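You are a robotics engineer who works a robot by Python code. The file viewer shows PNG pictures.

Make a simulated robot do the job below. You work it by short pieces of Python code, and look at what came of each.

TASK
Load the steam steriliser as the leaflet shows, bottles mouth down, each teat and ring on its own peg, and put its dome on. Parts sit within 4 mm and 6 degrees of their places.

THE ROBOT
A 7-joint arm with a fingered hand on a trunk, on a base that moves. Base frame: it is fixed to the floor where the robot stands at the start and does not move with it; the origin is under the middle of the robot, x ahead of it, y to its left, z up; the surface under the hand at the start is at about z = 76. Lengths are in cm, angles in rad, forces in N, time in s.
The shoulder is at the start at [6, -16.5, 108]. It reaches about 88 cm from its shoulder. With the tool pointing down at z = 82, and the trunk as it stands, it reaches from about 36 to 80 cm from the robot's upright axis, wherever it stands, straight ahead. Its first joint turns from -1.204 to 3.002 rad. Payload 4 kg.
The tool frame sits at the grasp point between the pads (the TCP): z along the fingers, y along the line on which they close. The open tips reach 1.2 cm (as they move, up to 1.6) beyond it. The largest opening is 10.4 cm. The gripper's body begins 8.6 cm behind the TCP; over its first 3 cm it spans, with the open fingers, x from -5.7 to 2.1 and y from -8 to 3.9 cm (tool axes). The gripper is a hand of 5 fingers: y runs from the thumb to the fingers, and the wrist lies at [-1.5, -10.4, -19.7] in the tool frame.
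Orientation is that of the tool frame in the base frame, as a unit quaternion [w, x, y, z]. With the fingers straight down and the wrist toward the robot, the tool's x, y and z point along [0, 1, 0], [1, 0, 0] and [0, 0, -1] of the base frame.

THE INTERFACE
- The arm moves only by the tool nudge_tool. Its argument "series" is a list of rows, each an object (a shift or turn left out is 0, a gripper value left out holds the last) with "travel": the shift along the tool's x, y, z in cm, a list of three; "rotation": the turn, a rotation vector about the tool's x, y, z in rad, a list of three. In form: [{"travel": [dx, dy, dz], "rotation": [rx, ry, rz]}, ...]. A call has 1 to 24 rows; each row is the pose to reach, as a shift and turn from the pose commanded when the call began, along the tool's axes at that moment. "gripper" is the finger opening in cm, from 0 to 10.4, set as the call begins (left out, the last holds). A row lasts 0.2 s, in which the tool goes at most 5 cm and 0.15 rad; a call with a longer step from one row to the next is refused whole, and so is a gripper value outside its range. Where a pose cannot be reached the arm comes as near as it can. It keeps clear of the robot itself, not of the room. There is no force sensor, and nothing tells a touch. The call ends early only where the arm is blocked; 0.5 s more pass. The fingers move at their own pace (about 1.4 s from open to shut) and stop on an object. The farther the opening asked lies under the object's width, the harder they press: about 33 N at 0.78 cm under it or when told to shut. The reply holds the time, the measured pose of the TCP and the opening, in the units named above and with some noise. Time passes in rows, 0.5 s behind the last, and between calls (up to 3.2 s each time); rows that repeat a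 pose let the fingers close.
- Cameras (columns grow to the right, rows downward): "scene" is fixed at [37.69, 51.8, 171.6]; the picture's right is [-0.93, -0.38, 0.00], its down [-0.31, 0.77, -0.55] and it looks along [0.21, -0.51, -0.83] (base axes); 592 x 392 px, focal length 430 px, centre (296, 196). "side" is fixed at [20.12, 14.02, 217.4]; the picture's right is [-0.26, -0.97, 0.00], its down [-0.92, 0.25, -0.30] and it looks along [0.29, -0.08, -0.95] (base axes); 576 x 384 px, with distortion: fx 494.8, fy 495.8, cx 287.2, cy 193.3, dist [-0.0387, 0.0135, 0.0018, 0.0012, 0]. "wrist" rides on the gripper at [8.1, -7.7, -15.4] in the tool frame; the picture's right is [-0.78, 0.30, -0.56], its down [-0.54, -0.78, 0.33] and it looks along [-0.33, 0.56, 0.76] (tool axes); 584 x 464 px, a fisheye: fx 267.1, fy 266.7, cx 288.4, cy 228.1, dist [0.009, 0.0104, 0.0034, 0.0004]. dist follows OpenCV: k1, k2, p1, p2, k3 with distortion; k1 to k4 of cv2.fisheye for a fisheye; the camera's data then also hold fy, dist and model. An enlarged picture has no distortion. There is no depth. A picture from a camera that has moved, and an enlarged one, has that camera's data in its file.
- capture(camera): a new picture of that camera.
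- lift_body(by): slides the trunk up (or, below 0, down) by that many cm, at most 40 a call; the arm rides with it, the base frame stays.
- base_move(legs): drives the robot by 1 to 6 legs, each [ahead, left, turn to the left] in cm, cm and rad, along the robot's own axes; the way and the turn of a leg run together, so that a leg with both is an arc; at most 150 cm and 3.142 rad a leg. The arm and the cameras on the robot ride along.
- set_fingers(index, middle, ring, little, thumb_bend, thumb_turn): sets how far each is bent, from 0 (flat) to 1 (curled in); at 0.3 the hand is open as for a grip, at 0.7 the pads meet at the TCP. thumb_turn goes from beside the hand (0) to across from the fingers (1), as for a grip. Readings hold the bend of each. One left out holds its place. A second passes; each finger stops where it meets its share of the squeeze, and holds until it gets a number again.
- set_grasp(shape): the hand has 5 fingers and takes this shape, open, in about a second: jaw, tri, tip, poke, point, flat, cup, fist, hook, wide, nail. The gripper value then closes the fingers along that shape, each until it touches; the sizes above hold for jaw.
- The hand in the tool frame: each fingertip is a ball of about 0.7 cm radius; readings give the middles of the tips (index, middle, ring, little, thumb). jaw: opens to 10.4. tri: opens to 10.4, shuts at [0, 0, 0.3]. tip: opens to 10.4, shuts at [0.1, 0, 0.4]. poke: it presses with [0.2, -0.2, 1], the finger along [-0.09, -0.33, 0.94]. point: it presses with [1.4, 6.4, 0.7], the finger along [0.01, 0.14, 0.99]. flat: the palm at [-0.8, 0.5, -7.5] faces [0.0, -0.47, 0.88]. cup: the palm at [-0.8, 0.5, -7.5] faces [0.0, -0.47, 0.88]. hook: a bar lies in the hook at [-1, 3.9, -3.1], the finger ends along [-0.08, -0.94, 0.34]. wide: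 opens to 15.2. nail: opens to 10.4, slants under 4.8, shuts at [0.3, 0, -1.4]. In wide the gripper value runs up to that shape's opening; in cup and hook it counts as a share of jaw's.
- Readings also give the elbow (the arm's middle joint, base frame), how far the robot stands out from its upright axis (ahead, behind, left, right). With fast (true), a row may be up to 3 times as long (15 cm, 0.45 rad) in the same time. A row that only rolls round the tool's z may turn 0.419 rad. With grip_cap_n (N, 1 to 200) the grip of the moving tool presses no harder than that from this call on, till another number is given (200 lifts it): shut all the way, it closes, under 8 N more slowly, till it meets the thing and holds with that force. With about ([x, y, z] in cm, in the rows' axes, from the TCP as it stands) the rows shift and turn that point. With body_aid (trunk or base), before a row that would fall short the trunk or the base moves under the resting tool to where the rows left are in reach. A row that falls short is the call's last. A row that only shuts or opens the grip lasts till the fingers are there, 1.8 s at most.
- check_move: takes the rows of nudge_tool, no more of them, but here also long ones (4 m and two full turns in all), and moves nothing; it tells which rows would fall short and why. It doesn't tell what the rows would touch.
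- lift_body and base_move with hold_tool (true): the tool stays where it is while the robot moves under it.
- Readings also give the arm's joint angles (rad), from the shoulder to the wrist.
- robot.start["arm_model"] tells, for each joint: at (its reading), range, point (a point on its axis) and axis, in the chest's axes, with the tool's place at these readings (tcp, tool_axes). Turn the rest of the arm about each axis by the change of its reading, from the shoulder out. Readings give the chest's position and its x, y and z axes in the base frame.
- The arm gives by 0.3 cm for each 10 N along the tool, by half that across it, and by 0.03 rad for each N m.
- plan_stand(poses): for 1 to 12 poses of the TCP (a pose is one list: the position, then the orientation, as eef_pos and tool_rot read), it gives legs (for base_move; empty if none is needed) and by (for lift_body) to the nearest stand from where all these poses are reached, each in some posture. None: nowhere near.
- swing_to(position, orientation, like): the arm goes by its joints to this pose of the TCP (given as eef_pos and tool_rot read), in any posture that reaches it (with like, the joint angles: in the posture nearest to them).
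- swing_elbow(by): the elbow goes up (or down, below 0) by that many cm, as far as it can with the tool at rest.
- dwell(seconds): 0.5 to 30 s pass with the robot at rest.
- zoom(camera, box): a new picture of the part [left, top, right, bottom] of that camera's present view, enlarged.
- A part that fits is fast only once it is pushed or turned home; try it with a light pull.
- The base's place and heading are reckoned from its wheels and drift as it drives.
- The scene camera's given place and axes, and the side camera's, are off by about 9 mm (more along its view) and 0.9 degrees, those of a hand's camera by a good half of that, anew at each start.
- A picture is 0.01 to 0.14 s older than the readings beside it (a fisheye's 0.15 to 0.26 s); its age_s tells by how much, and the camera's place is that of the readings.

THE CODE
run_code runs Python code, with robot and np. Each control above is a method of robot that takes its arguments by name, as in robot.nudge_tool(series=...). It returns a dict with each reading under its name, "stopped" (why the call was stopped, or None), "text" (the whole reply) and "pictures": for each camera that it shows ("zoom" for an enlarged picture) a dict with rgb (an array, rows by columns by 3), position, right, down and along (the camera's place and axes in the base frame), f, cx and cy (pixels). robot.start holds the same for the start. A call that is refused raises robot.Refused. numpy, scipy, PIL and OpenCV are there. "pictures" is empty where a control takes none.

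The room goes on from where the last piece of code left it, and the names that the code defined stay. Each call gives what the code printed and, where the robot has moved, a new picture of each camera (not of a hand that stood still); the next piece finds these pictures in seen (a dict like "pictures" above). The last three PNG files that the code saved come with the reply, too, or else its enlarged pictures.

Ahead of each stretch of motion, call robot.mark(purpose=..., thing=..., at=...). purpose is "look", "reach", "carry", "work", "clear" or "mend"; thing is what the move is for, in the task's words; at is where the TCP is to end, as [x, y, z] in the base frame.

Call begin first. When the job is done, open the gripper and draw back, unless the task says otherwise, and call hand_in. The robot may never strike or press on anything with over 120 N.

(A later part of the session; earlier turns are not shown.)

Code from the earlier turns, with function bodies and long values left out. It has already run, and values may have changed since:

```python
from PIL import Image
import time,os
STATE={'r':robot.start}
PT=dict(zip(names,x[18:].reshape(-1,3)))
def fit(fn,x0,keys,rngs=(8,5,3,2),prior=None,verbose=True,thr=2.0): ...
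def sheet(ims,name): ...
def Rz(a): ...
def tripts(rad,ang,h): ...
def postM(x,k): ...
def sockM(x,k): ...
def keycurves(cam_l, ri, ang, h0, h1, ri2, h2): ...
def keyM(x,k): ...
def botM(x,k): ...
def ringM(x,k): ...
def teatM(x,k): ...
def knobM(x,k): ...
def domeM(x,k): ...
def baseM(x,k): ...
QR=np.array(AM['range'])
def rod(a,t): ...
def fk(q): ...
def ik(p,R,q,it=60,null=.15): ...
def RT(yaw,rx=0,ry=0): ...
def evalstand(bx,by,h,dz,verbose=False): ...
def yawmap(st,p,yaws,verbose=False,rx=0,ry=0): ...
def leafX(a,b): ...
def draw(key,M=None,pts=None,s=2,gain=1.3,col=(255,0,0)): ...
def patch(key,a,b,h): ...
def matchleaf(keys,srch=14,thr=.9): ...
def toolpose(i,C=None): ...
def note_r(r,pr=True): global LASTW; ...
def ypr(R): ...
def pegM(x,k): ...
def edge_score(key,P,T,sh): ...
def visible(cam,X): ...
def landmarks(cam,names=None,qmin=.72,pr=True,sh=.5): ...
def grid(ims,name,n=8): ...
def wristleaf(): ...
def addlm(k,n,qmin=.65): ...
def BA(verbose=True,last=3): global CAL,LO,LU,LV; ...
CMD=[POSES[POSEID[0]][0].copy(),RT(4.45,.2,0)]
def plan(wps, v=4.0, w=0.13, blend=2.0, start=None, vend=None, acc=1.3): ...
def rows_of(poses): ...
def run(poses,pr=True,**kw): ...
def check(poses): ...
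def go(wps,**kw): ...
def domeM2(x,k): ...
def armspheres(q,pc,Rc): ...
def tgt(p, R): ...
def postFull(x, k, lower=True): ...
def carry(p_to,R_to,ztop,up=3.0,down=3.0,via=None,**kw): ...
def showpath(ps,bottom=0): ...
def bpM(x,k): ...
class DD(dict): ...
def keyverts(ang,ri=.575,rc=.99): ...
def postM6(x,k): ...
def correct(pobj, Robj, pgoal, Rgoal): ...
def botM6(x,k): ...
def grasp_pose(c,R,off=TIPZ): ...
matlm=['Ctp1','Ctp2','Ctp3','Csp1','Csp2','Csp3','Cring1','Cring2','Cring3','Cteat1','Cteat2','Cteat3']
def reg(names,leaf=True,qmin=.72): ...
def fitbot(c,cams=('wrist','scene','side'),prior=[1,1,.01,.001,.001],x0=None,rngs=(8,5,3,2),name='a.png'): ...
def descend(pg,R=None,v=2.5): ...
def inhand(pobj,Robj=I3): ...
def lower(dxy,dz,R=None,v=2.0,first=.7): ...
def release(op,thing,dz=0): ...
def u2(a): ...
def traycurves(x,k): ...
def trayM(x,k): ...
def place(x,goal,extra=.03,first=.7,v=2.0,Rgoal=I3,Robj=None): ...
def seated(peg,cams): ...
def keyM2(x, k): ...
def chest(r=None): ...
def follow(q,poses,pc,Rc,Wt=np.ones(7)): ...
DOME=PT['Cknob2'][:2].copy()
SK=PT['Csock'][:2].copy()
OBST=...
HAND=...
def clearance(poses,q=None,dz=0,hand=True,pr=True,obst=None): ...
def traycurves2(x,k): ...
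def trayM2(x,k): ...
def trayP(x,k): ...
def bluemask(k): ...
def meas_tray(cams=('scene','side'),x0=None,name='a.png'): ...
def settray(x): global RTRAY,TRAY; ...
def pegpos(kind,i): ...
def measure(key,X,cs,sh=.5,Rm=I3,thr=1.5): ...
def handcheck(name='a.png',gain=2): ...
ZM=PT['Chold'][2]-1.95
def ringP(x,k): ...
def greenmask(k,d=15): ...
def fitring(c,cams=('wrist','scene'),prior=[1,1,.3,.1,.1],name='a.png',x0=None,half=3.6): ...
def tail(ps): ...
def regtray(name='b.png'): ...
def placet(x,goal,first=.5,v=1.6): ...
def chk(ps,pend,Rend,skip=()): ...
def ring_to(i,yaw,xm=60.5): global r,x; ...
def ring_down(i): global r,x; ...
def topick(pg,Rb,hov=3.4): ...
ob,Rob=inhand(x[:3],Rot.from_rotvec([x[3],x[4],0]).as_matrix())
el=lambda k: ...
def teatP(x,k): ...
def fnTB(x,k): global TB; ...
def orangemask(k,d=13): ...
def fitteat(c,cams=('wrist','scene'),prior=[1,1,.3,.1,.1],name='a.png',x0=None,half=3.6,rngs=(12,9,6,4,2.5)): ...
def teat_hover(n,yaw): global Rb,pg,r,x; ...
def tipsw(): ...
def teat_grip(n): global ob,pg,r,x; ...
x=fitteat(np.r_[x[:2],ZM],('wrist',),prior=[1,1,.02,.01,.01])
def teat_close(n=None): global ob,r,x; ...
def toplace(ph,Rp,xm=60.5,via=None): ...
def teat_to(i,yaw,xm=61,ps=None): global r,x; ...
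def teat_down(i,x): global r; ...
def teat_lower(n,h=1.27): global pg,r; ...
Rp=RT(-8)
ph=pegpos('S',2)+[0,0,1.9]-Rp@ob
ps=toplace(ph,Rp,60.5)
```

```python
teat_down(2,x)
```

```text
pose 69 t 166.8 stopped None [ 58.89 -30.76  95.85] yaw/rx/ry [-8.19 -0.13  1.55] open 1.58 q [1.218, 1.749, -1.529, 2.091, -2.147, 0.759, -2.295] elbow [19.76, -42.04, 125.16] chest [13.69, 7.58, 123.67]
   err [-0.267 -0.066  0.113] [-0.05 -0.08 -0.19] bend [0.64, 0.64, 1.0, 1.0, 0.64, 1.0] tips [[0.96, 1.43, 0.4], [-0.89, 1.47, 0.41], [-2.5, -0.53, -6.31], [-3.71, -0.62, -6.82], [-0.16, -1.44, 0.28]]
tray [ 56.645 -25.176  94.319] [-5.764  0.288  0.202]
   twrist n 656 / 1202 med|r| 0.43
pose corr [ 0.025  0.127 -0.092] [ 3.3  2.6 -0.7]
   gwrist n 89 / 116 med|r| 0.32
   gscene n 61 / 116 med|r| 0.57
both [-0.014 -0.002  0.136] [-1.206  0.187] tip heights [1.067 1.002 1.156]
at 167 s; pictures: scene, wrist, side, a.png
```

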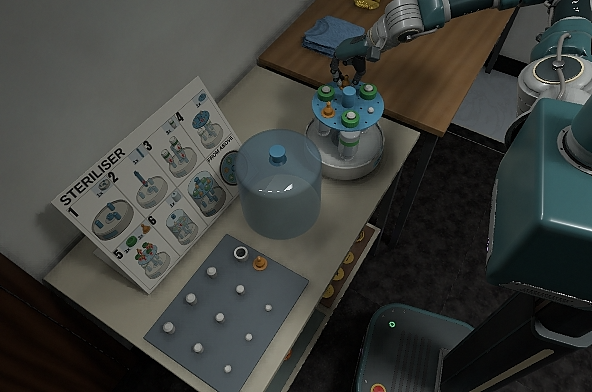

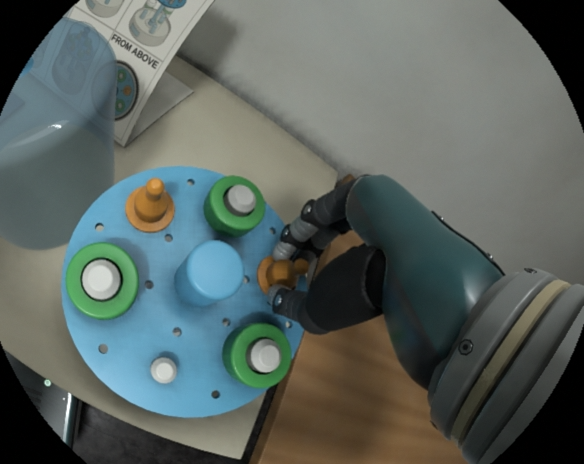

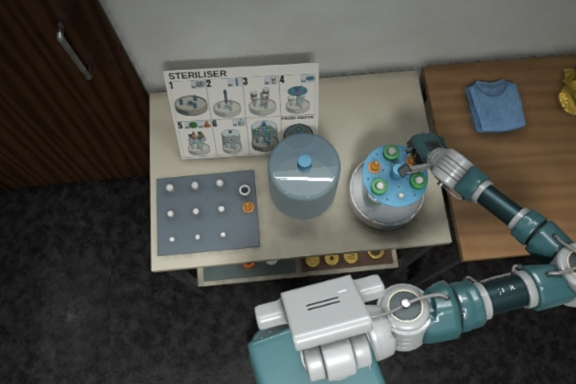

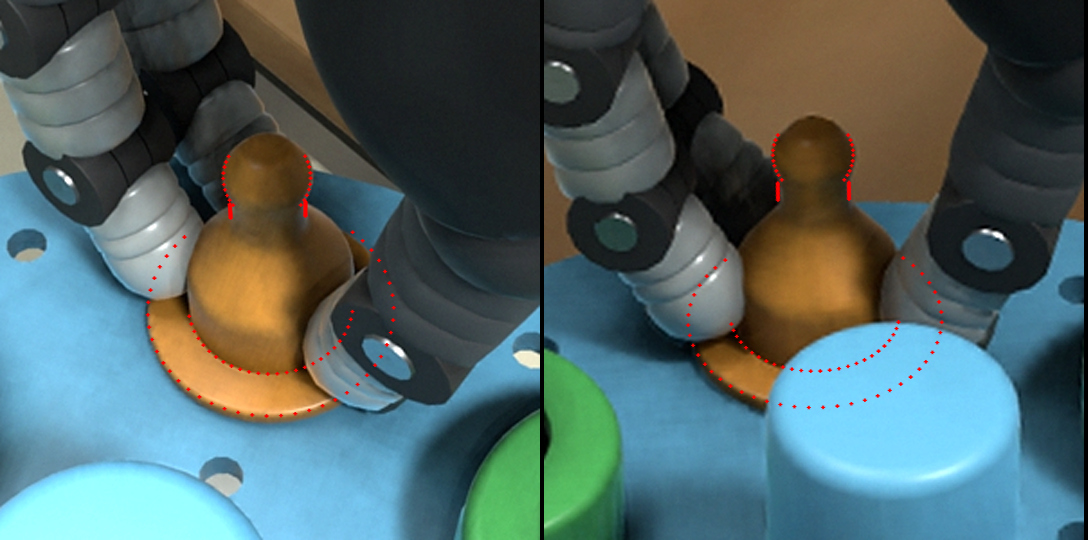

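```python
r=release(3.0,'teat')
regtray('z.png'); os.remove('z.png')
y=fitteat(pegpos('S',2),('wrist','scene')); print('both',y[:3]-pegpos('S',2),np.degrees(y[3:]))
print(PT['Cteat3'], matlm, {m:PT[m].round(2) for m in matlm})
for yaw in(-30,-40,-48,-55,-62):
    Rb=RT(yaw); pg=grasp_pose(np.r_[PT['Cteat3'][:2],ZM+1.15],Rb,np.array([0,0,.37]))
    ps=topick(pg,Rb,3.8); print(yaw,len(ps)); check(ps+[(pg,Rb)]); clearance(ps+[(pg,Rb)]); clearance(ps+[(pg,Rb)],obst={k:OBST[k] for k in('dome','knob')})
```

```text
released: opening 2.98 t 168.4
tray [ 56.645 -25.171  94.318] [-5.879  0.085  0.004]
   twrist n 609 / 1202 med|r| 0.46
pose corr [ 0.005  0.128 -0.105] [1.2 0.2 2.3]
   gwrist n 107 / 116 med|r| 0.39
   gscene n 73 / 116 med|r| 0.57
both [-0.038 -0.005  0.065] [-1.37  -0.651]
[63.317 14.856 76.79 ] ['Ctp1', 'Ctp2', 'Ctp3', 'Csp1', 'Csp2', 'Csp3', 'Cteat3'] {'Ctp1': array([66.91, 37.46, 78.29]), 'Ctp2': array([65.7 , 30.06, 78.29]), 'Ctp3': array([64.49, 22.66, 78.28]), 'Csp1': array([59.51, 38.67, 77.09]), 'Csp2': array([58.3 , 31.27, 77.08]), 'Csp3': array([57.09, 23.87, 77.08]), 'Cteat3': array([63.32, 14.86, 76.79])}
-30 20
check: 21 rows; every row is in reach
fingertips at the last pose, as now bent (base frame): [[65.5, 14.6, 77.8], [64.6, 13.1, 77.7], [61.4, 13.0, 83.9], [60.7, 12.2, 84.5], [61.1, 16.0, 77.8]]
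clear: [(('hand', 'dome'), np.float64(1.1), 19), (('hand', 'tray'), np.float64(2.7), 0), (('hand', 'hub'), np.float64(3.3), 0), (('fore', 'dome'), np.float64(3.3), 20), (('elbow', 'tray'), np.float64(3.4), 20)] joint margins [1.63 0.63 0.85 0.16 0.2  0.01 0.62] elbow [ 49.9 -11.9 106.5]
clear: [(('hand', 'dome'), np.float64(1.1), 19), (('fore', 'dome'), np.float64(3.3), 20), (('hand', 'knob'), np.float64(5.7), 9), (('flange', 'dome'), np.float64(6.2), 20), (('elbow', 'dome'), np.float64(7.3), 20)] joint margins [1.63 0.63 0.85 0.16 0.2  0.01 0.62] elbow [ 49.9 -11.9 106.5]
-40 20
check: 21 rows; every row is in reach
fingertips at the last pose, as now bent (base frame): [[65.5, 14.2, 77.8], [64.2, 12.9, 77.7], [61.1, 13.4, 83.9], [60.2, 12.7, 84.5], [61.4, 16.3, 77.8]]
clear: [(('hand', 'dome'), np.float64(1.4), 19), (('hand', 'tray'), np.float64(2.7), 0), (('hand', 'hub'), np.float64(3.3), 0), (('fore', 'dome'), np.float64(4.2), 20), (('elbow', 'tray'), np.float64(5.3), 20)] joint margins [1.59 0.57 0.77 0.16 0.34 0.   0.62] elbow [ 51.   -9.7 108.3]
clear: [(('hand', 'dome'), np.float64(1.4), 19), (('fore', 'dome'), np.float64(4.2), 20), (('hand', 'knob'), np.float64(5.9), 9), (('flange', 'dome'), np.float64(7.0), 20), (('elbow', 'dome'), np.float64(7.1), 20)] joint margins [1.59 0.57 0.77 0.16 0.34 0.   0.62] elbow [ 51.   -9.7 108.3]
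-48 20
check: 21 rows; every row is in reach
fingertips at the last pose, as now bent (base frame): [[65.3, 13.9, 77.7], [63.9, 12.7, 77.7], [60.9, 13.7, 83.9], [60.0, 13.1, 84.5], [61.6, 16.5, 77.8]]
clear: [(('hand', 'dome'), np.float64(1.8), 19), (('hand', 'tray'), np.float64(2.7), 0), (('hand', 'hub'), np.float64(3.3), 0), (('fore', 'dome'), np.float64(5.0), 20), (('hand', 'post'), np.float64(5.5), 0)] joint margins [1.52 0.52 0.71 0.16 0.47 0.   0.62] elbow [ 51.7  -7.9 109.7]
clear: [(('hand', 'dome'), np.float64(1.8), 19), (('fore', 'dome'), np.float64(5.0), 20), (('hand', 'knob'), np.float64(6.1), 9), (('fore', 'knob'), np.float64(7.5), 20), (('elbow', 'dome'), np.float64(7.5), 20)] joint margins [1.52 0.52 0.71 0.16 0.47 0.   0.62] elbow [ 51.7  -7.9 109.7]
-55 20
check: 21 rows; every row is in reach
fingertips at the last pose, as now bent (base frame): [[65.2, 13.6, 77.7], [63.7, 12.7, 77.7], [60.8, 14.0, 83.9], [59.8, 13.5, 84.5], [61.8, 16.7, 77.8]]
clear: [(('hand', 'dome'), np.float64(1.9), 19), (('hand', 'tray'), np.float64(2.7), 0), (('hand', 'hub'), np.float64(3.3), 0), (('hand', 'post'), np.float64(5.5), 0), (('fore', 'dome'), np.float64(5.6), 20)] joint margins [1.48 0.48 0.68 0.17 0.57 0.   0.62] elbow [ 52.1  -6.6 110.6]
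clear: [(('hand', 'dome'), np.float64(1.9), 19), (('fore', 'dome'), np.float64(5.6), 20), (('hand', 'knob'), np.float64(6.3), 9), (('fore', 'knob'), np.float64(7.9), 20), (('elbow', 'dome'), np.float64(8.0), 20)] joint margins [1.48 0.48 0.68 0.17 0.57 0.   0.62] elbow [ 52.1  -6.6 110.6]
-62 20
check: 21 rows; every row is in reach
fingertips at the last pose, as now bent (base frame): [[65.0, 13.4, 77.7], [63.4, 12.6, 77.7], [60.7, 14.3, 83.9], [59.6, 13.9, 84.5], [62.0, 16.9, 77.8]]
clear: [(('hand', 'dome'), np.float64(2.2), 19), (('hand', 'tray'), np.float64(2.7), 0), (('hand', 'hub'), np.float64(3.3), 0), (('hand', 'post'), np.float64(5.5), 0), (('fore', 'dome'), np.float64(6.1), 20)] joint margins [1.44 0.44 0.65 0.17 0.57 0.   0.62] elbow [ 52.3  -5.3 111.3]
clear: [(('hand', 'dome'), np.float64(2.2), 19), (('fore', 'dome'), np.float64(6.1), 20), (('hand', 'knob'), np.float64(6.4), 9), (('fore', 'knob'), np.float64(8.3), 20), (('elbow', 'dome'), np.float64(8.4), 20)] joint margins [1.44 0.44 0.65 0.17 0.57 0.   0.62] elbow [ 52.3  -5.3 111.3]
at 168 s; pictures: scene, wrist, side, a.png
```

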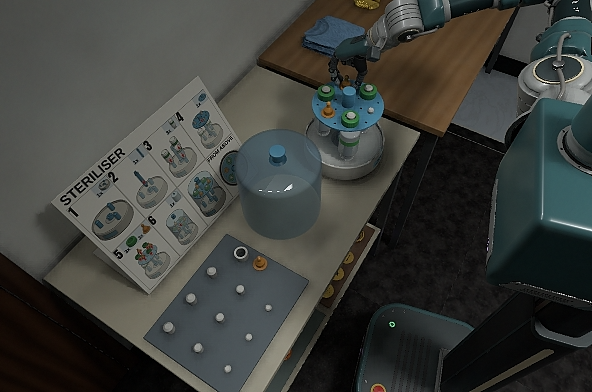

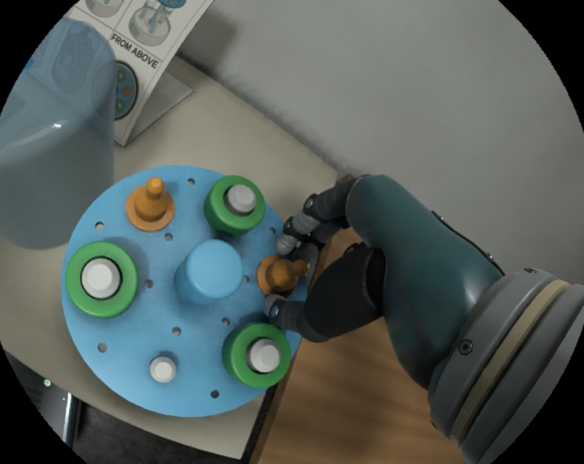

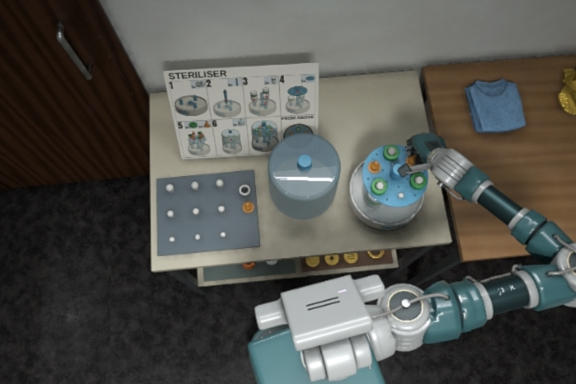

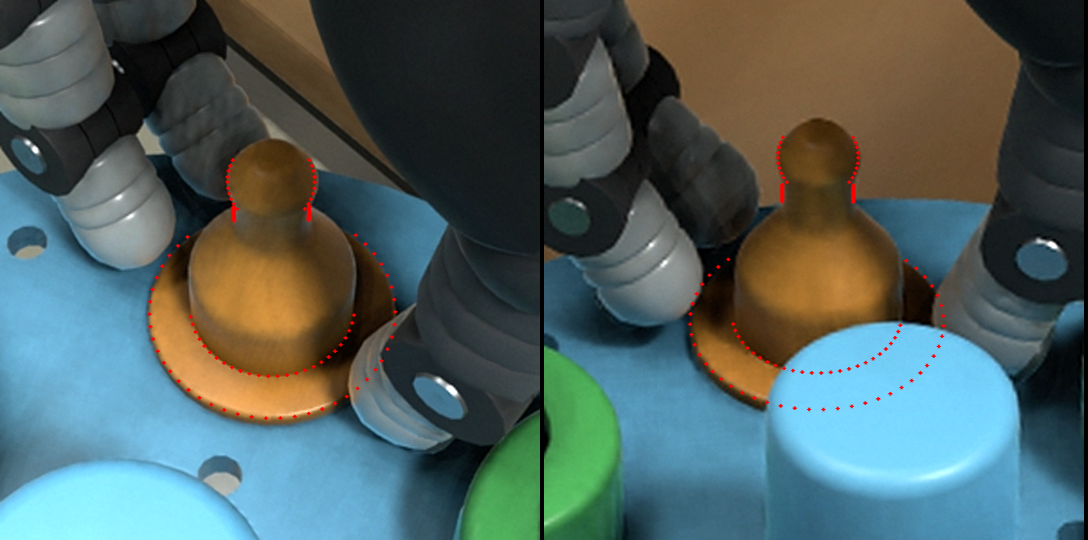

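```python
print(HAND); print(QR)
OBST['dome']=(np.array(DOME[:2]),10.15,94.8); OBST['knob']=(np.array(DOME[:2]),2,98.1); print(DOME)
for yaw in(-50,-60,-68,-76):
  for rx in(-5,0,5):
    Rb=RT(yaw,rx); pg=grasp_pose(np.r_[PT['Cteat3'][:2],ZM+1.15],Rb,np.array([0,0,.37]))
    ps=topick(pg,Rb,3.8); print(yaw,rx,len(ps),'wrist',(pg+Rb@[-1.5,-10.4,-19.7]).round(1)); q=clearance(ps+[(pg,Rb)],obst={k:OBST[k] for k in('dome','knob')}); print('    ',q.round(2))
Image.fromarray(np.zeros((8,8,3),np.uint8)).save('n.png')
```

```text
[([1.2, 3, -7], 1.3), ([-1, 3.2, -7], 1.3), ([-3, 3, -7], 1.3), ([-4.6, 2.2, -7.7], 1.2), ([-4.2, 0, -9.5], 1.7), ([-4, -3, -11.5], 1.8), ([0.3, 0, -9.5], 1.9), ([-0.5, -4.2, -7.5], 2.3), ([-0.3, -4.3, -4], 1.3), ([-2.6, 1, -3.8], 0.95), ([-4.2, 0.6, -4.7], 0.9)]
[[-1.152  2.967]
 [-0.401  2.566]
 [-2.566  2.566]
 [ 0.035  2.513]
 [-2.862  2.862]
 [-2.007  2.007]
 [-3.002  3.002]]
[65.385 -2.418]
-50 -5 20 wrist [54.4 23.2 96.8]
clear: [(('hand', 'dome'), np.float64(2.4), 19), (('fore', 'dome'), np.float64(5.8), 20), (('hand', 'knob'), np.float64(6.3), 9), (('elbow', 'dome'), np.float64(8.2), 20), (('fore', 'knob'), np.float64(8.6), 20)] joint margins [1.45 0.45 0.61 0.17 0.52 0.   0.62] elbow [ 52.1  -5.5 111. ]
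     [ 1.21  0.05 -1.96  1.39 -2.34  1.72 -0.64]
-50 0 20 wrist [55.5 21.9 97.8]
clear: [(('hand', 'dome'), np.float64(1.8), 19), (('fore', 'dome'), np.float64(5.2), 20), (('hand', 'knob'), np.float64(6.1), 9), (('fore', 'knob'), np.float64(7.6), 20), (('elbow', 'dome'), np.float64(7.7), 20)] joint margins [1.51 0.51 0.7  0.17 0.5  0.   0.62] elbow [ 51.9  -7.5 110. ]
     [ 1.17  0.11 -1.87  1.41 -2.36  1.69 -0.7 ]
-50 5 20 wrist [56.6 20.5 98.6]
clear: [(('hand', 'dome'), np.float64(1.3), 19), (('fore', 'dome'), np.float64(4.7), 20), (('hand', 'knob'), np.float64(6.0), 9), (('flange', 'dome'), np.float64(6.5), 20), (('fore', 'knob'), np.float64(6.9), 20)] joint margins [1.56 0.56 0.8  0.17 0.48 0.   0.62] elbow [ 51.3  -9.4 108.9]
     [ 1.13  0.16 -1.77  1.43 -2.38  1.67 -0.77]
-60 -5 20 wrist [56.  24.6 96.8]
clear: [(('hand', 'dome'), np.float64(2.7), 19), (('hand', 'knob'), np.float64(6.5), 9), (('fore', 'dome'), np.float64(6.7), 20), (('elbow', 'dome'), np.float64(8.9), 20), (('fore', 'knob'), np.float64(9.4), 20)] joint margins [1.4  0.39 0.57 0.17 0.57 0.   0.62] elbow [ 52.3  -3.4 112. ]
     [ 1.24 -0.02 -2.    1.29 -2.18  1.72 -0.52]
-60 0 20 wrist [56.8 23.1 97.8]
clear: [(('hand', 'dome'), np.float64(2.1), 19), (('fore', 'dome'), np.float64(6.0), 20), (('hand', 'knob'), np.float64(6.4), 9), (('fore', 'knob'), np.float64(8.2), 20), (('elbow', 'dome'), np.float64(8.3), 20)] joint margins [1.45 0.45 0.66 0.17 0.57 0.   0.62] elbow [ 52.2  -5.7 111.1]
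     [ 1.21  0.05 -1.91  1.33 -2.22  1.7  -0.56]
-60 5 20 wrist [57.7 21.6 98.6]
clear: [(('hand', 'dome'), np.float64(1.5), 19), (('fore', 'dome'), np.float64(5.4), 20), (('hand', 'knob'), np.float64(6.3), 9), (('flange', 'dome'), np.float64(7.1), 20), (('fore', 'knob'), np.float64(7.2), 20)] joint margins [1.5  0.52 0.75 0.17 0.57 0.   0.62] elbow [ 51.9  -7.8 110.1]
     [ 1.18  0.12 -1.82  1.37 -2.25  1.68 -0.61]
-68 -5 20 wrist [57.4 25.5 96.8]
clear: [(('hand', 'dome'), np.float64(3.1), 19), (('hand', 'knob'), np.float64(6.6), 9), (('fore', 'dome'), np.float64(7.3), 20), (('elbow', 'dome'), np.float64(9.3), 20), (('flange', 'dome'), np.float64(9.9), 20)] joint margins [1.37 0.34 0.54 0.18 0.58 0.   0.62] elbow [ 52.2  -1.9 112.5]
     [ 1.26 -0.06 -2.02  1.21 -2.06  1.73 -0.44]
-68 0 20 wrist [58.  23.9 97.8]
clear: [(('hand', 'dome'), np.float64(2.4), 19), (('fore', 'dome'), np.float64(6.5), 20), (('hand', 'knob'), np.float64(6.5), 9), (('elbow', 'dome'), np.float64(8.6), 20), (('fore', 'knob'), np.float64(8.6), 20)] joint margins [1.41 0.42 0.63 0.18 0.58 0.   0.62] elbow [ 52.3  -4.4 111.7]
     [ 1.23  0.01 -1.93  1.26 -2.11  1.71 -0.47]
-68 5 20 wrist [58.7 22.3 98.6]
clear: [(('hand', 'dome'), np.float64(1.8), 19), (('fore', 'dome'), np.float64(5.8), 20), (('hand', 'knob'), np.float64(6.4), 9), (('flange', 'dome'), np.float64(7.4), 20), (('fore', 'knob'), np.float64(7.5), 20)] joint margins [1.46 0.48 0.72 0.18 0.58 0.   0.62] elbow [ 52.1  -6.6 110.8]
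     [ 1.2   0.08 -1.84  1.31 -2.15  1.69 -0.5 ]
-76 -5 20 wrist [58.9 26.2 96.8]
clear: [(('hand', 'dome'), np.float64(3.3), 19), (('hand', 'knob'), np.float64(6.7), 9), (('fore', 'dome'), np.float64(7.7), 20), (('elbow', 'dome'), np.float64(9.7), 20), (('flange', 'dome'), np.float64(10.1), 20)] joint margins [1.35 0.3  0.52 0.18 0.58 0.   0.62] elbow [ 52.1  -0.6 112.9]
     [ 1.27 -0.1  -2.05  1.12 -1.95  1.73 -0.37]
-76 0 20 wrist [59.3 24.6 97.8]
clear: [(('hand', 'dome'), np.float64(2.7), 19), (('hand', 'knob'), np.float64(6.6), 9), (('fore', 'dome'), np.float64(6.9), 20), (('flange', 'dome'), np.float64(8.9), 20), (('elbow', 'dome'), np.float64(9.0), 20)] joint margins [1.39 0.38 0.61 0.18 0.58 0.   0.62] elbow [ 52.3  -3.2 112.2]
     [ 1.25 -0.02 -1.95  1.19 -2.01  1.71 -0.38]
-76 5 20 wrist [59.8 22.8 98.6]
clear: [(('hand', 'dome'), np.float64(2.0), 19), (('fore', 'dome'), np.float64(6.1), 20), (('hand', 'knob'), np.float64(6.5), 9), (('flange', 'dome'), np.float64(7.7), 20), (('fore', 'knob'), np.float64(7.7), 20)] joint margins [1.42 0.45 0.7  0.18 0.58 0.   0.62] elbow [ 52.3  -5.6 111.2]
     [ 1.21  0.05 -1.86  1.25 -2.06  1.69 -0.4 ]
at 168 s; pictures: n.png
```

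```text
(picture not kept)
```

```python
def rowsq(ps):
    pc,Rc=chest(); qs=follow(np.array(STATE['r']['joint angles']),ps,pc,Rc)
    for (p,R),q in zip(ps,qs): print(p.round(1),ypr(R).round(0),q.round(2),(Rc@fk(q)[2][3]+pc).round(0))
Rb=RT(-62,-3); pg=grasp_pose(np.r_[PT['Cteat3'][:2],ZM+1.15],Rb,np.array([0,0,.37]))
ps=topick(pg,Rb,3.8); rowsq(ps)
Image.fromarray(np.zeros((8,8,3),np.uint8)).save('n.png')
```

```text
[ 59.2 -30.7  97. ] [-8. -0.  2.] [ 1.23  1.75 -1.5   2.08 -2.1   0.78 -2.33] [ 20. -42. 125.]
[ 59.2 -30.6  99.6] [-8. -0.  2.] [ 1.26  1.76 -1.45  2.1  -2.03  0.85 -2.38] [ 19. -42. 125.]
[ 59.2 -28.2 102.2] [-12.   0.   1.] [ 1.3   1.73 -1.39  2.17 -2.06  1.01 -2.24] [ 20. -42. 125.]
[ 59.4 -23.6 102.2] [-19.   0.   1.] [ 1.31  1.61 -1.38  2.27 -2.19  1.21 -1.95] [ 24. -42. 124.]
[ 59.6 -19.  102.2] [-25.   0.   1.] [ 1.32  1.45 -1.37  2.33 -2.27  1.45 -1.69] [ 29. -41. 122.]
[ 59.7 -14.4 102.1] [-32.   0.   0.] [ 1.33  1.25 -1.37  2.34 -2.29  1.68 -1.47] [ 35. -39. 121.]
[ 59.9  -9.8 102. ] [-39.   0.   0.] [ 1.34  1.04 -1.38  2.31 -2.28  1.89 -1.26] [ 41. -35. 120.]
[ 60.1  -5.3 101.6] [-44.  -0.  -0.] [ 1.36  0.85 -1.42  2.24 -2.24  2.01 -1.06] [ 46. -30. 119.]
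[ 60.5  -0.8 100.7] [-48.  -1.  -0.] [ 1.45  0.68 -1.55  2.15 -2.17  2.01 -0.87] [ 50. -26. 120.]
[60.8  3.6 99.7] [-52.  -1.  -0.] [ 1.52  0.51 -1.66  2.04 -2.07  2.01 -0.71] [ 52. -21. 122.]
[61.2  8.1 98.8] [-55.  -2.  -0.] [ 1.55  0.35 -1.72  1.91 -2.    2.01 -0.59] [ 54. -15. 123.]
[61.5 12.6 97.8] [-59.  -3.  -0.] [ 1.55  0.19 -1.75  1.75 -1.95  2.01 -0.52] [ 55. -10. 123.]
[62.  16.  95.4] [-62.  -3.  -0.] [ 1.5   0.07 -1.77  1.59 -1.96  2.   -0.49] [ 55.  -6. 121.]
[62.7 15.6 91. ] [-62.  -3.  -0.] [ 1.44  0.06 -1.83  1.53 -2.02  1.93 -0.5 ] [ 54.  -6. 119.]
[63.1 15.1 87.2] [-62.  -3.  -0.] [ 1.39  0.06 -1.87  1.48 -2.07  1.87 -0.5 ] [ 54.  -6. 117.]
[63.3 14.9 84.5] [-62.  -3.  -0.] [ 1.34  0.05 -1.9   1.43 -2.1   1.82 -0.5 ] [ 54.  -5. 115.]
[63.3 14.9 82.7] [-62.  -3.  -0.] [ 1.31  0.04 -1.92  1.4  -2.12  1.79 -0.51] [ 53.  -5. 114.]
[63.3 14.9 82.1] [-62.  -3.  -0.] [ 1.3   0.03 -1.93  1.38 -2.13  1.78 -0.51] [ 53.  -5. 114.]
[63.3 14.9 81.9] [-62.  -3.   0.] [ 1.3   0.03 -1.93  1.38 -2.13  1.78 -0.51] [ 53.  -5. 114.]
[63.3 14.9 81.9] [-62.  -3.   0.] [ 1.3   0.03 -1.93  1.38 -2.13  1.78 -0.51] [ 53.  -5. 114.]
at 168 s; pictures: n.png
```

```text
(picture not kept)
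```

```python
p0,R0=CMD
Rb=RT(-62,-3); pg=grasp_pose(np.r_[PT['Cteat3'][:2],ZM+1.15],Rb,np.array([0,0,.37])); ph=pg+[0,0,3.8]
W=[(np.r_[p0[:2],102.3],R0),(np.r_[61,-7,101.6],RT(-18)),(np.r_[62.3,17.5,96],RT(-40,-1)),(np.r_[pg[0],pg[1]+.6,87],RT(-58,-3)),(ph,Rb)]
ps=tail(plan(W,blend=1.6,v=4.85,acc=1.6)); rowsq(ps); check(ps+[(pg,Rb)]); qg=clearance(ps+[(pg,Rb)])
PS_OUT=ps
# way back
Rp=RT(-68,-3); php=pegpos('S',1)+[0,0,1.9]-Rp@np.array([0,0,1.4])
pc,Rc=chest()
for name,W in {'a':[(np.r_[pg[:2],87],Rb),(np.r_[60.5,16,97],RT(-62,-3)),(np.r_[58,-3,101],RT(-64,-3)),(np.r_[56,-18,102.3],Rp),(np.r_[php[:2],101.5],Rp),(php,Rp)],
               'b':[(np.r_[pg[:2],87],Rb),(np.r_[62,16,97],RT(-62,-3)),(np.r_[62,-3,101.8],RT(-64,-3)),(np.r_[59,-21,102.3],Rp),(np.r_[php[:2],101.5],Rp),(php,Rp)]}.items():
    pb=tail(plan(W,blend=1.3,v=4.6,acc=1.3,start=(pg,Rb))); qs=follow(qg,pb,pc,Rc); print(name,len(pb))
    for (p,R),q in zip(pb,qs): print(p.round(1),ypr(R).round(0),q.round(2),(Rc@fk(q)[2][3]+pc).round(0),np.round(np.linalg.norm(Rc@fk(q)[0]+pc-p),2))
Image.fromarray(np.zeros((8,8,3),np.uint8)).save('n.png')
```

```text
[ 59.2 -30.7  97. ] [-8. -0.  2.] [ 1.23  1.75 -1.5   2.08 -2.1   0.79 -2.33] [ 20. -42. 125.]
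[ 59.2 -30.6  99.9] [-8. -0.  2.] [ 1.26  1.76 -1.44  2.1  -2.02  0.86 -2.39] [ 19. -42. 125.]
[ 59.4 -27.8 102.2] [-9. -0.  1.] [ 1.3   1.73 -1.39  2.17 -2.04  0.99 -2.29] [ 20. -42. 125.]
[ 59.7 -23.1 102.1] [-11.  -0.   1.] [ 1.3   1.62 -1.38  2.25 -2.15  1.12 -2.09] [ 24. -42. 124.]
[ 60.1 -18.4 101.9] [-13.   0.   1.] [ 1.31  1.49 -1.37  2.31 -2.23  1.28 -1.91] [ 28. -41. 123.]
[ 60.5 -13.7 101.8] [-15.   0.   0.] [ 1.32  1.32 -1.37  2.33 -2.28  1.44 -1.75] [ 33. -40. 121.]
[ 60.8  -8.9 101.6] [-17.   0.   0.] [ 1.33  1.14 -1.38  2.33 -2.31  1.59 -1.61] [ 38. -37. 120.]
[ 61.1  -4.3 101. ] [-20.  -0.  -0.] [ 1.33  0.95 -1.41  2.29 -2.34  1.74 -1.46] [ 43. -33. 119.]
[61.4  0.3 99.9] [-25.  -0.  -0.] [ 1.31  0.77 -1.43  2.22 -2.37  1.86 -1.32] [ 47. -28. 117.]
[61.6  4.9 98.9] [-29.  -0.  -0.] [ 1.3   0.59 -1.45  2.12 -2.38  1.95 -1.2 ] [ 50. -23. 116.]
[61.9  9.5 97.8] [-33.  -1.  -0.] [ 1.3   0.42 -1.48  2.   -2.38  2.01 -1.09] [ 52. -18. 115.]
[62.1 14.2 96.8] [-37.  -1.  -0.] [ 1.33  0.26 -1.54  1.85 -2.33  2.01 -0.97] [ 53. -13. 116.]
[62.5 17.1 94.4] [-43.  -1.  -0.] [ 1.32  0.15 -1.6   1.7  -2.31  2.01 -0.86] [ 54.  -9. 115.]
[62.9 16.3 90.8] [-50.  -2.  -0.] [ 1.27  0.12 -1.64  1.61 -2.33  2.01 -0.76] [ 53.  -8. 113.]
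[63.2 15.6 87.5] [-57.  -3.  -0.] [ 1.21  0.1  -1.65  1.52 -2.35  2.   -0.69] [ 52.  -7. 112.]
[63.3 15.2 84.6] [-60.  -3.  -0.] [ 1.16  0.09 -1.67  1.44 -2.37  1.97 -0.66] [ 52.  -7. 110.]
[63.3 15.  82.7] [-61.  -3.  -0.] [ 1.14  0.08 -1.68  1.4  -2.38  1.94 -0.64] [ 51.  -7. 109.]
[63.3 14.9 82.1] [-62.  -3.  -0.] [ 1.13  0.08 -1.69  1.38 -2.39  1.93 -0.64] [ 51.  -6. 109.]
[63.3 14.9 81.9] [-62.  -3.  -0.] [ 1.12  0.07 -1.69  1.38 -2.39  1.93 -0.63] [ 51.  -6. 109.]
[63.3 14.9 81.9] [-62.  -3.   0.] [ 1.12  0.07 -1.69  1.38 -2.39  1.93 -0.63] [ 51.  -6. 109.]
check: 21 rows; every row is in reach
fingertips at the last pose, as now bent (base frame): [[65.0, 13.4, 77.9], [63.4, 12.6, 77.9], [60.5, 14.5, 83.9], [59.5, 14.2, 84.5], [62.0, 16.9, 77.7]]
clear: [(('hand', 'dome'), np.float64(2.6), 19), (('hand', 'tray'), np.float64(2.7), 0), (('hand', 'hub'), np.float64(3.3), 0), (('fore', 'dome'), np.float64(4.1), 20), (('hand', 'knob'), np.float64(5.1), 8)] joint margins [1.64 0.45 0.84 0.18 0.44 0.   0.61] elbow [ 50.3  -5.6 107.1]
a 20
[63.3 14.9 79.2] [-62.  -3.   0.] [ 1.09  0.06 -1.72  1.32 -2.41  1.88 -0.63] [ 51.  -6. 108.] 0.0
[63.3 14.9 81.6] [-62.  -3.   0.] [ 1.12  0.07 -1.69  1.37 -2.39  1.92 -0.63] [ 51.  -6. 109.] 0.0
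[63.3 14.9 85.3] [-62.  -3.   0.] [ 1.17  0.09 -1.65  1.45 -2.35  2.   -0.63] [ 52.  -7. 110.] 0.0
[62.5 15.2 89.7] [-62.  -3.   0.] [ 1.29  0.1  -1.69  1.53 -2.2   2.01 -0.57] [ 53.  -7. 114.] 0.55
[61.3 15.7 94. ] [-62.  -3.   0.] [ 1.44  0.08 -1.74  1.61 -2.02  2.01 -0.48] [ 54.  -6. 119.] 0.54
[60.2 13.9 97.4] [-62.  -3.  -0.] [ 1.57  0.13 -1.78  1.72 -1.88  2.01 -0.42] [ 55.  -8. 123.] 0.14
[59.7  9.5 98.4] [-63.  -3.   0.] [ 1.6   0.25 -1.79  1.86 -1.86  2.01 -0.4 ] [ 54. -12. 124.] 0.02
[59.1  5.2 99.3] [-63.  -3.  -0.] [ 1.64  0.38 -1.8   1.98 -1.86  2.01 -0.4 ] [ 54. -17. 125.] 0.0
[ 58.5   0.8 100.2] [-64.  -3.  -0.] [ 1.67  0.52 -1.82  2.09 -1.87  2.   -0.43] [ 52. -21. 126.] 0.0
[ 57.9  -3.6 101. ] [-64.  -3.   0.] [ 1.7   0.66 -1.83  2.18 -1.89  2.   -0.47] [ 50. -25. 127.] 0.0
[ 57.3  -8.1 101.4] [-65.  -3.   0.] [ 1.73  0.81 -1.86  2.25 -1.93  1.98 -0.54] [ 47. -29. 127.] 0.0
[ 56.7 -12.5 101.8] [-67.  -3.   0.] [ 1.76  0.96 -1.89  2.3  -1.98  1.97 -0.62] [ 43. -33. 127.] 0.0
[ 56.  -17.  102.2] [-68.  -3.   0.] [ 1.8   1.12 -1.91  2.33 -2.04  1.94 -0.73] [ 39. -37. 127.] 0.0
[ 53.9 -20.6 102. ] [-68.  -3.  -0.] [ 1.82  1.27 -1.94  2.4  -2.12  1.93 -0.82] [ 35. -39. 126.] 0.0
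[ 51.7 -23.2 101.6] [-68.  -3.  -0.] [ 1.83  1.41 -1.96  2.46 -2.18  1.92 -0.9 ] [ 30. -41. 125.] 0.0
[ 50.7 -24.4 100. ] [-68.  -3.  -0.] [ 1.8   1.47 -2.    2.47 -2.26  1.88 -0.92] [ 28. -41. 124.] 0.0
[ 50.6 -24.5  98.4] [-68.  -3.  -0.] [ 1.76  1.47 -2.03  2.46 -2.31  1.84 -0.89] [ 29. -41. 124.] 0.0
[ 50.6 -24.5  97.8] [-68.  -3.   0.] [ 1.75  1.46 -2.04  2.46 -2.32  1.83 -0.88] [ 29. -41. 124.] 0.0
[ 50.6 -24.5  97.6] [-68.  -3.   0.] [ 1.74  1.46 -2.04  2.46 -2.32  1.83 -0.88] [ 29. -41. 124.] 0.0
[ 50.6 -24.5  97.6] [-68.  -3.   0.] [ 1.74  1.46 -2.04  2.46 -2.32  1.83 -0.88] [ 29. -41. 124.] 0.0
b 21
[63.3 14.9 79.2] [-62.  -3.   0.] [ 1.09  0.06 -1.72  1.32 -2.42  1.88 -0.63] [ 51.  -6. 108.] 0.0
[63.3 14.9 81.6] [-62.  -3.   0.] [ 1.12  0.07 -1.69  1.37 -2.39  1.92 -0.63] [ 51.  -6. 109.] 0.0
[63.3 14.9 85.1] [-62.  -3.   0.] [ 1.17  0.09 -1.66  1.44 -2.35  1.99 -0.63] [ 52.  -7. 110.] 0.0
[63.  15.2 89.5] [-62.  -3.   0.] [ 1.28  0.1  -1.68  1.52 -2.22  2.01 -0.58] [ 53.  -7. 114.] 0.44
[62.4 15.6 93.9] [-62.  -3.   0.] [ 1.43  0.08 -1.73  1.57 -2.05  2.01 -0.52] [ 54.  -7. 119.] 0.45
[62.  14.1 97.5] [-62.  -3.   0.] [ 1.55  0.13 -1.76  1.66 -1.92  2.01 -0.48] [ 55.  -8. 123.] 0.14
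[62.   9.8 98.6] [-63.  -3.  -0.] [ 1.59  0.25 -1.77  1.78 -1.9   2.01 -0.48] [ 54. -12. 124.] 0.02
[62.   5.5 99.7] [-63.  -3.  -0.] [ 1.62  0.38 -1.77  1.88 -1.91  2.01 -0.51] [ 54. -16. 125.] 0.0
[ 62.    1.1 100.8] [-64.  -3.  -0.] [ 1.65  0.51 -1.78  1.97 -1.92  2.   -0.55] [ 52. -21. 126.] 0.0
[ 61.9  -3.2 101.7] [-64.  -3.   0.] [ 1.69  0.64 -1.79  2.04 -1.94  1.99 -0.6 ] [ 50. -25. 126.] 0.0
[ 61.2  -7.6 101.9] [-65.  -3.   0.] [ 1.71  0.77 -1.82  2.11 -1.97  1.97 -0.65] [ 48. -29. 127.] 0.0
[ 60.5 -12.  102. ] [-66.  -3.   0.] [ 1.73  0.91 -1.84  2.17 -2.01  1.95 -0.72] [ 45. -32. 127.] 0.0
[ 59.8 -16.3 102.2] [-67.  -3.   0.] [ 1.75  1.05 -1.87  2.21 -2.06  1.92 -0.8 ] [ 41. -35. 126.] 0.0
[ 58.7 -20.6 102.2] [-68.  -3.  -0.] [ 1.78  1.2  -1.89  2.24 -2.12  1.89 -0.9 ] [ 37. -38. 126.] 0.0
[ 55.1 -22.6 101.9] [-68.  -3.   0.] [ 1.79  1.32 -1.91  2.35 -2.16  1.9  -0.92] [ 33. -40. 125.] 0.0
[ 52.1 -23.9 101.6] [-68.  -3.  -0.] [ 1.79  1.43 -1.92  2.44 -2.2   1.91 -0.93] [ 30. -41. 124.] 0.0
[ 50.7 -24.5  99.9] [-68.  -3.  -0.] [ 1.75  1.48 -1.96  2.47 -2.26  1.88 -0.92] [ 28. -41. 124.] 0.0
[ 50.6 -24.5  98.3] [-68.  -3.  -0.] [ 1.72  1.47 -1.99  2.46 -2.31  1.85 -0.9 ] [ 29. -41. 124.] 0.0
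[ 50.6 -24.5  97.8] [-68.  -3.   0.] [ 1.71  1.46 -2.    2.46 -2.32  1.84 -0.89] [ 29. -41. 123.] 0.0
[ 50.6 -24.5  97.6] [-68.  -3.   0.] [ 1.7   1.46 -2.    2.46 -2.33  1.83 -0.88] [ 29. -41. 123.] 0.0
[ 50.6 -24.5  97.6] [-68.  -3.   0.] [ 1.7   1.46 -2.    2.46 -2.33  1.83 -0.88] [ 29. -41. 123.] 0.0
at 168 s; pictures: scene, wrist, side, n.png
```

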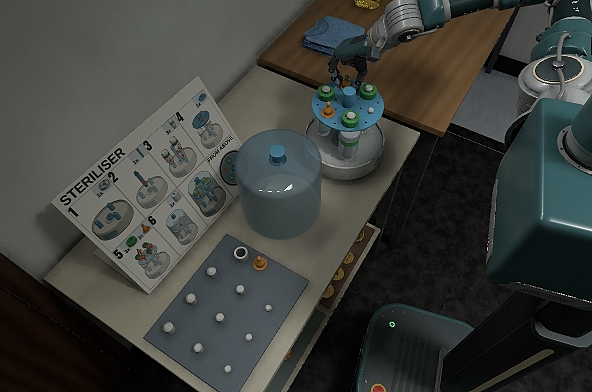

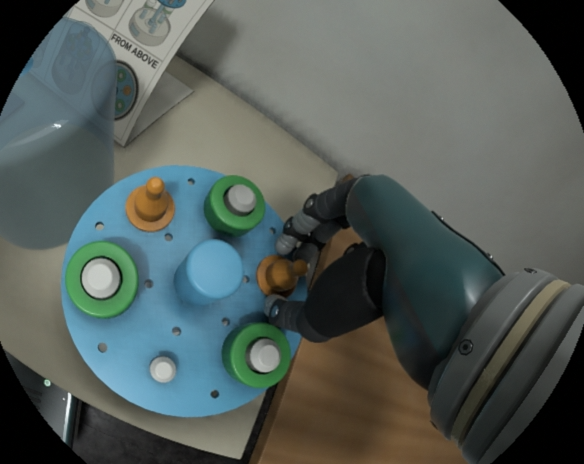

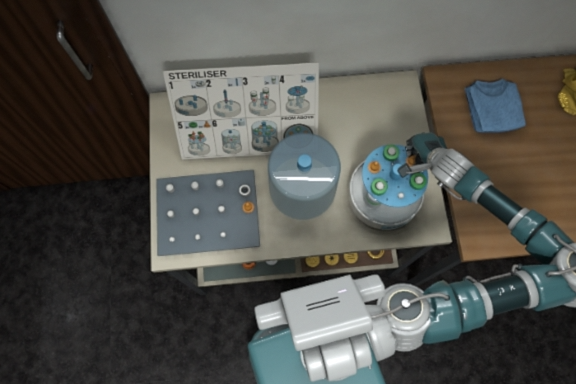

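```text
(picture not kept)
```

```python
q0=np.array(STATE['r']['joint angles']); pc,Rc=chest()
def sim(q,pb,dz,pr=False):
    qs=follow(q,pb,pc+[0,0,dz],Rc); m=np.minimum(np.array(qs)-QR[:,0],QR[:,1]-np.array(qs)).min(0); e=max(np.linalg.norm(Rc@fk(qq)[0]+pc+[0,0,dz]-p) for (p,R),qq in zip(pb,qs))
    if pr:
        for (p,R),q in zip(pb,qs): print(p.round(1),ypr(R).round(0),q.round(2),(Rc@fk(q)[2][3]+pc+[0,0,dz]).round(0))
    return qs[-1],m.round(2),round(e,2)
for dz in(7,10,13):
    st=(CMD[0]+[0,0,dz],CMD[1])
    W=[(np.r_[60.5,-7,102.3],RT(-42,-2)),(np.r_[62.3,17,97],Rb),(np.r_[pg[:2],86.5],Rb),(ph,Rb)]
    ps=tail(plan(W,blend=1.6,v=4.85,acc=1.6,start=st)); qg,m,e=sim(q0,ps+[(pg,Rb)],dz); print(dz,'out',len(ps),m,e,qg.round(2)); clearance(ps+[(pg,Rb)],dz=dz)
    W=[(np.r_[pg[:2],87],Rb),(np.r_[61,16,97.5],RT(-62,-3)),(np.r_[57.5,-3,101.3],RT(-64,-3)),(np.r_[php[:2],102],Rp),(php,Rp)]
    pb=tail(plan(W,blend=1.3,v=4.6,acc=1.3,start=(pg,Rb))); qp,m,e=sim(qg,pb+[(php-[0,0,1.9],Rp)],dz); print(dz,'back',len(pb),m,e,qp.round(2)); clearance(pb,q=qg,dz=dz)
    for yw in(-40,-20,0):
        Rk=RT(yw); pk=np.r_[DOME,96.8]
        W=[(np.r_[php[:2],103],Rp),(np.r_[DOME,103],Rk),(pk,Rk)]
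        pd=plan(W,blend=1.3,v=4.6,start=(php,Rp)); qk,m,e=sim(qp,pd,dz); print('   todome',yw,m,e)
        W=[(np.r_[DOME,122],Rk),(np.r_[SK[:2],122],Rk),(np.r_[SK[:2],102.2],Rk)]
        pd=plan(W,blend=1.,v=4,start=(pk,Rk)); qk,m,e=sim(qk,pd,dz); print('   dome',yw,m,e)
Image.fromarray(np.zeros((8,8,3),np.uint8)).save('n.png')
```

```text
7 out 19 [1.63 0.36 0.67 0.21 0.37 0.   0.8 ] 0.6 [ 1.04 -0.04 -1.9   1.07 -2.36  1.65 -0.6 ]
clear: [(('hand', 'dome'), np.float64(2.6), 18), (('hand', 'knob'), np.float64(6.6), 7), (('hand', 'hub'), np.float64(6.6), 1), (('fore', 'dome'), np.float64(7.7), 19), (('hand', 'tray'), np.float64(8.1), 3)] joint margins [1.63 0.36 0.67 0.21 0.37 0.   0.8 ] elbow [ 49.2  -2.7 112.9]
7 back 20 [1.39 0.37 0.48 0.09 0.34 0.   2.2 ] 0.2 [ 1.46  1.36 -2.08  2.33 -2.53  1.68 -0.71]
clear: [(('hand', 'dome'), np.float64(2.6), 0), (('hand', 'tray'), np.float64(3.1), 19), (('hand', 'hub'), np.float64(5.3), 19), (('hand', 'post'), np.float64(8.0), 19), (('fore', 'dome'), np.float64(8.3), 0)] joint margins [1.39 0.37 0.51 0.09 0.37 0.   2.2 ] elbow [ 31.1 -40.6 129.1]
   todome -40 [1.36 1.09 0.52 0.09 0.39 0.2  2.01] 0.0
   dome -40 [0.96 0.98 0.58 0.17 0.41 0.12 1.27] 0.0
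   todome -20 [1.34 1.14 0.52 0.08 0.39 0.21 1.72] 0.0
   dome -20 [0.91 0.85 0.51 0.18 0.42 0.35 0.87] 0.0
   todome 0 [1.32 1.13 0.52 0.07 0.34 0.22 1.39] 0.0
   dome 0 [0.85 0.77 0.44 0.24 0.36 0.59 0.45] 0.0
10 out 19 [1.74 0.33 0.72 0.23 0.31 0.   0.8 ] 0.49 [ 0.94 -0.07 -1.84  0.94 -2.47  1.61 -0.65]
clear: [(('hand', 'dome'), np.float64(2.6), 18), (('hand', 'knob'), np.float64(6.6), 8), (('fore', 'dome'), np.float64(8.5), 19), (('hand', 'hub'), np.float64(8.7), 3), (('flange', 'dome'), np.float64(9.1), 19)] joint margins [1.74 0.33 0.72 0.23 0.31 0.   0.8 ] elbow [ 47.3  -1.8 113.5]
10 back 20 [1.52 0.35 0.52 0.13 0.28 0.   2.25] 0.36 [ 1.33  1.32 -2.05  2.28 -2.58  1.64 -0.67]
clear: [(('hand', 'dome'), np.float64(2.6), 0), (('hand', 'tray'), np.float64(3.1), 19), (('hand', 'hub'), np.float64(5.3), 19), (('hand', 'post'), np.float64(8.0), 19), (('hand', 'bB'), np.float64(8.6), 19)] joint margins [1.52 0.35 0.54 0.13 0.31 0.   2.25] elbow [ 32.1 -40.2 130.9]
   todome -40 [1.47 1.08 0.55 0.13 0.33 0.23 2.02] 0.0
   dome -40 [1.08 0.98 0.6  0.17 0.33 0.13 1.3 ] 0.0
   todome -20 [1.44 1.17 0.55 0.12 0.32 0.25 1.74] 0.0
   dome -20 [1.02 0.86 0.5  0.18 0.33 0.37 0.9 ] 0.0
   todome 0 [1.41 1.17 0.55 0.11 0.26 0.27 1.41] 0.0
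   dome 0 [0.95 0.77 0.41 0.24 0.29 0.63 0.46] 0.0
13 out 19 [1.75 0.28 0.81 0.25 0.26 0.   0.8 ] 0.43 [ 0.85 -0.12 -1.76  0.79 -2.59  1.54 -0.72]
clear: [(('hand', 'dome'), np.float64(2.6), 18), (('hand', 'knob'), np.float64(6.5), 8), (('flange', 'dome'), np.float64(9.1), 19), (('fore', 'dome'), np.float64(9.7), 19), (('hand', 'tray'), np.float64(9.9), 5)] joint margins [1.75 0.28 0.81 0.25 0.26 0.   0.8 ] elbow [ 45.1  -0.3 114.2]
13 back 20 [1.66 0.31 0.58 0.18 0.22 0.   2.28] 0.63 [ 1.19  1.28 -1.98  2.21 -2.64  1.6  -0.64]
clear: [(('hand', 'dome'), np.float64(2.6), 0), (('hand', 'tray'), np.float64(3.1), 19), (('hand', 'hub'), np.float64(5.3), 19), (('hand', 'post'), np.float64(8.0), 19), (('hand', 'bB'), np.float64(8.6), 19)] joint margins [1.66 0.31 0.6  0.18 0.25 0.   2.28] elbow [ 32.8 -39.7 132.3]
   todome -40 [1.58 1.07 0.61 0.17 0.27 0.26 2.01] 0.0
   dome -40 [1.22 0.98 0.65 0.17 0.25 0.12 1.34] 0.0
   todome -20 [1.55 1.17 0.61 0.16 0.25 0.29 1.73] 0.0
   dome -20 [1.16 0.86 0.53 0.18 0.23 0.37 0.94] 0.0
   todome 0 [1.52 1.2  0.61 0.16 0.19 0.3  1.43] 0.0
   dome 0 [1.08 0.78 0.41 0.22 0.22 0.64 0.48] 0.0
at 168 s; pictures: n.png
```

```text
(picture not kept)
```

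```python
for dz in(0,7):
  for ry in(8,14):
    st=(CMD[0]+[0,0,dz],CMD[1])
    W=([(np.r_[CMD[0][:2],102.3],CMD[1])] if dz==0 else [])+[(np.r_[60.5,-7,102.3],RT(-40,0,ry)),(np.r_[62.3,17,97],RT(-60,-2,ry)),(np.r_[pg[:2],86.5],Rb),(ph,Rb)]
    ps=tail(plan(W,blend=1.6,v=4.85,acc=1.6,start=st)); qg,m,e=sim(q0,ps+[(pg,Rb)],dz); print(dz,ry,'out',len(ps),m,e,qg.round(2)); clearance(ps+[(pg,Rb)],dz=dz)
    W=[(np.r_[pg[:2],86.5],Rb),(np.r_[61,16,97.5],RT(-62,-3,ry)),(np.r_[57.5,-3,101.3],RT(-64,-3,ry)),(np.r_[php[:2],102],Rp),(php,Rp)]
    pb=tail(plan(W,blend=1.3,v=4.6,acc=1.3,start=(pg,Rb))); qp,m,e=sim(qg,pb+[(php-[0,0,1.9],Rp)],dz); print(dz,'back',len(pb),m,e,qp.round(2)); clearance(pb,q=qg,dz=dz)
    for yw in(-20,):
        Rk=RT(yw); pk=np.r_[DOME,96.8]
        W=[(np.r_[php[:2],103],Rp),(np.r_[DOME,103],Rk),(pk,Rk)]
        pd=plan(W,blend=1.3,v=4.6,start=(php,Rp)); qk,m,e=sim(qp,pd,dz); print('   todome',yw,m,e)
        W=[(np.r_[DOME,122],Rk),(np.r_[SK[:2],122],Rk),(np.r_[SK[:2],102.2],Rk)]
        pd=plan(W,blend=1.,v=4,start=(pk,Rk)); qk,m,e=sim(qk,pd,dz); print('   dome',yw,m,e)
Image.fromarray(np.zeros((8,8,3),np.uint8)).save('n.png')
```

```text
0 8 out 20 [1.49 0.42 0.66 0.15 0.53 0.   0.62] 0.63 [ 1.19  0.02 -1.9   1.29 -2.24  1.76 -0.54]
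clear: [(('hand', 'dome'), np.float64(2.6), 19), (('hand', 'tray'), np.float64(2.7), 0), (('hand', 'hub'), np.float64(3.3), 0), (('hand', 'post'), np.float64(5.5), 0), (('fore', 'dome'), np.float64(5.8), 20)] joint margins [1.49 0.42 0.66 0.15 0.53 0.   0.62] elbow [ 51.9  -4.5 110.5]
0 back 20 [1.16 0.43 0.51 0.03 0.49 0.   2.08] 0.12 [ 1.68  1.44 -2.06  2.44 -2.37  1.79 -0.84]
clear: [(('hand', 'dome'), np.float64(2.6), 0), (('hand', 'tray'), np.float64(3.1), 19), (('hand', 'hub'), np.float64(5.3), 19), (('fore', 'dome'), np.float64(6.5), 0), (('hand', 'post'), np.float64(8.0), 19)] joint margins [1.16 0.43 0.54 0.03 0.54 0.   2.08] elbow [ 28.8 -41.3 123.6]
   todome -20 [1.13 1.08 0.56 0.04 0.56 0.09 1.66] 0.0
   dome -20 [0.75 0.85 0.62 0.18 0.58 0.27 0.83] 0.0
0 14 out 20 [1.53 0.42 0.68 0.12 0.46 0.   0.62] 0.64 [ 1.18  0.02 -1.88  1.29 -2.26  1.77 -0.55]
clear: [(('hand', 'dome'), np.float64(2.6), 19), (('hand', 'tray'), np.float64(2.7), 0), (('hand', 'hub'), np.float64(3.3), 0), (('hand', 'post'), np.float64(5.5), 0), (('fore', 'dome'), np.float64(5.5), 20)] joint margins [1.53 0.42 0.68 0.12 0.46 0.   0.62] elbow [ 51.7  -4.7 110.1]
0 back 20 [1.16 0.43 0.51 0.02 0.49 0.   2.08] 0.15 [ 1.68  1.44 -2.05  2.44 -2.37  1.79 -0.84]
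clear: [(('hand', 'dome'), np.float64(2.6), 0), (('hand', 'tray'), np.float64(3.1), 19), (('hand', 'hub'), np.float64(5.3), 19), (('fore', 'dome'), np.float64(6.2), 0), (('elbow', 'dome'), np.float64(7.8), 0)] joint margins [1.16 0.43 0.55 0.02 0.54 0.   2.08] elbow [ 28.8 -41.3 123.5]
   todome -20 [1.13 1.08 0.57 0.04 0.56 0.09 1.65] 0.0
   dome -20 [0.76 0.85 0.62 0.18 0.58 0.27 0.83] 0.0
7 8 out 19 [1.73 0.38 0.76 0.19 0.36 0.   0.79] 0.44 [ 0.98 -0.03 -1.81  1.07 -2.46  1.69 -0.64]
clear: [(('hand', 'dome'), np.float64(2.6), 18), (('hand', 'knob'), np.float64(6.2), 8), (('hand', 'hub'), np.float64(6.6), 1), (('fore', 'dome'), np.float64(7.1), 19), (('hand', 'tray'), np.float64(8.0), 4)] joint margins [1.73 0.38 0.76 0.19 0.36 0.   0.79] elbow [ 48.4  -3.2 111.5]
7 back 20 [1.41 0.39 0.51 0.08 0.33 0.   2.2 ] 0.5 [ 1.43  1.36 -2.06  2.33 -2.53  1.68 -0.72]
clear: [(('hand', 'dome'), np.float64(2.6), 0), (('hand', 'tray'), np.float64(3.1), 19), (('hand', 'hub'), np.float64(5.3), 19), (('fore', 'dome'), np.float64(7.6), 0), (('hand', 'post'), np.float64(8.0), 19)] joint margins [1.41 0.39 0.53 0.08 0.37 0.   2.2 ] elbow [ 31.  -40.6 128.9]
   todome -20 [1.36 1.14 0.55 0.08 0.39 0.21 1.71] 0.0
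   dome -20 [0.94 0.85 0.53 0.18 0.41 0.34 0.87] 0.0
7 14 out 19 [1.73 0.38 0.8  0.17 0.28 0.   0.79] 0.56 [ 0.96 -0.02 -1.76  1.07 -2.51  1.7  -0.66]
clear: [(('hand', 'dome'), np.float64(2.6), 18), (('hand', 'knob'), np.float64(6.1), 8), (('hand', 'hub'), np.float64(6.6), 1), (('fore', 'dome'), np.float64(6.8), 19), (('hand', 'tray'), np.float64(7.7), 4)] joint margins [1.73 0.38 0.8  0.17 0.28 0.   0.79] elbow [ 48.   -3.4 110.9]
7 back 20 [1.42 0.4  0.51 0.08 0.33 0.   2.2 ] 0.73 [ 1.43  1.36 -2.05  2.33 -2.53  1.68 -0.72]
clear: [(('hand', 'dome'), np.float64(2.6), 0), (('hand', 'tray'), np.float64(3.1), 19), (('hand', 'hub'), np.float64(5.3), 19), (('fore', 'dome'), np.float64(7.3), 0), (('hand', 'post'), np.float64(8.0), 19)] joint margins [1.42 0.4  0.54 0.08 0.36 0.   2.2 ] elbow [ 31.  -40.6 128.9]
   todome -20 [1.37 1.14 0.55 0.08 0.39 0.21 1.71] 0.0
   dome -20 [0.94 0.85 0.54 0.18 0.41 0.34 0.87] 0.0
at 168 s; pictures: n.png
```

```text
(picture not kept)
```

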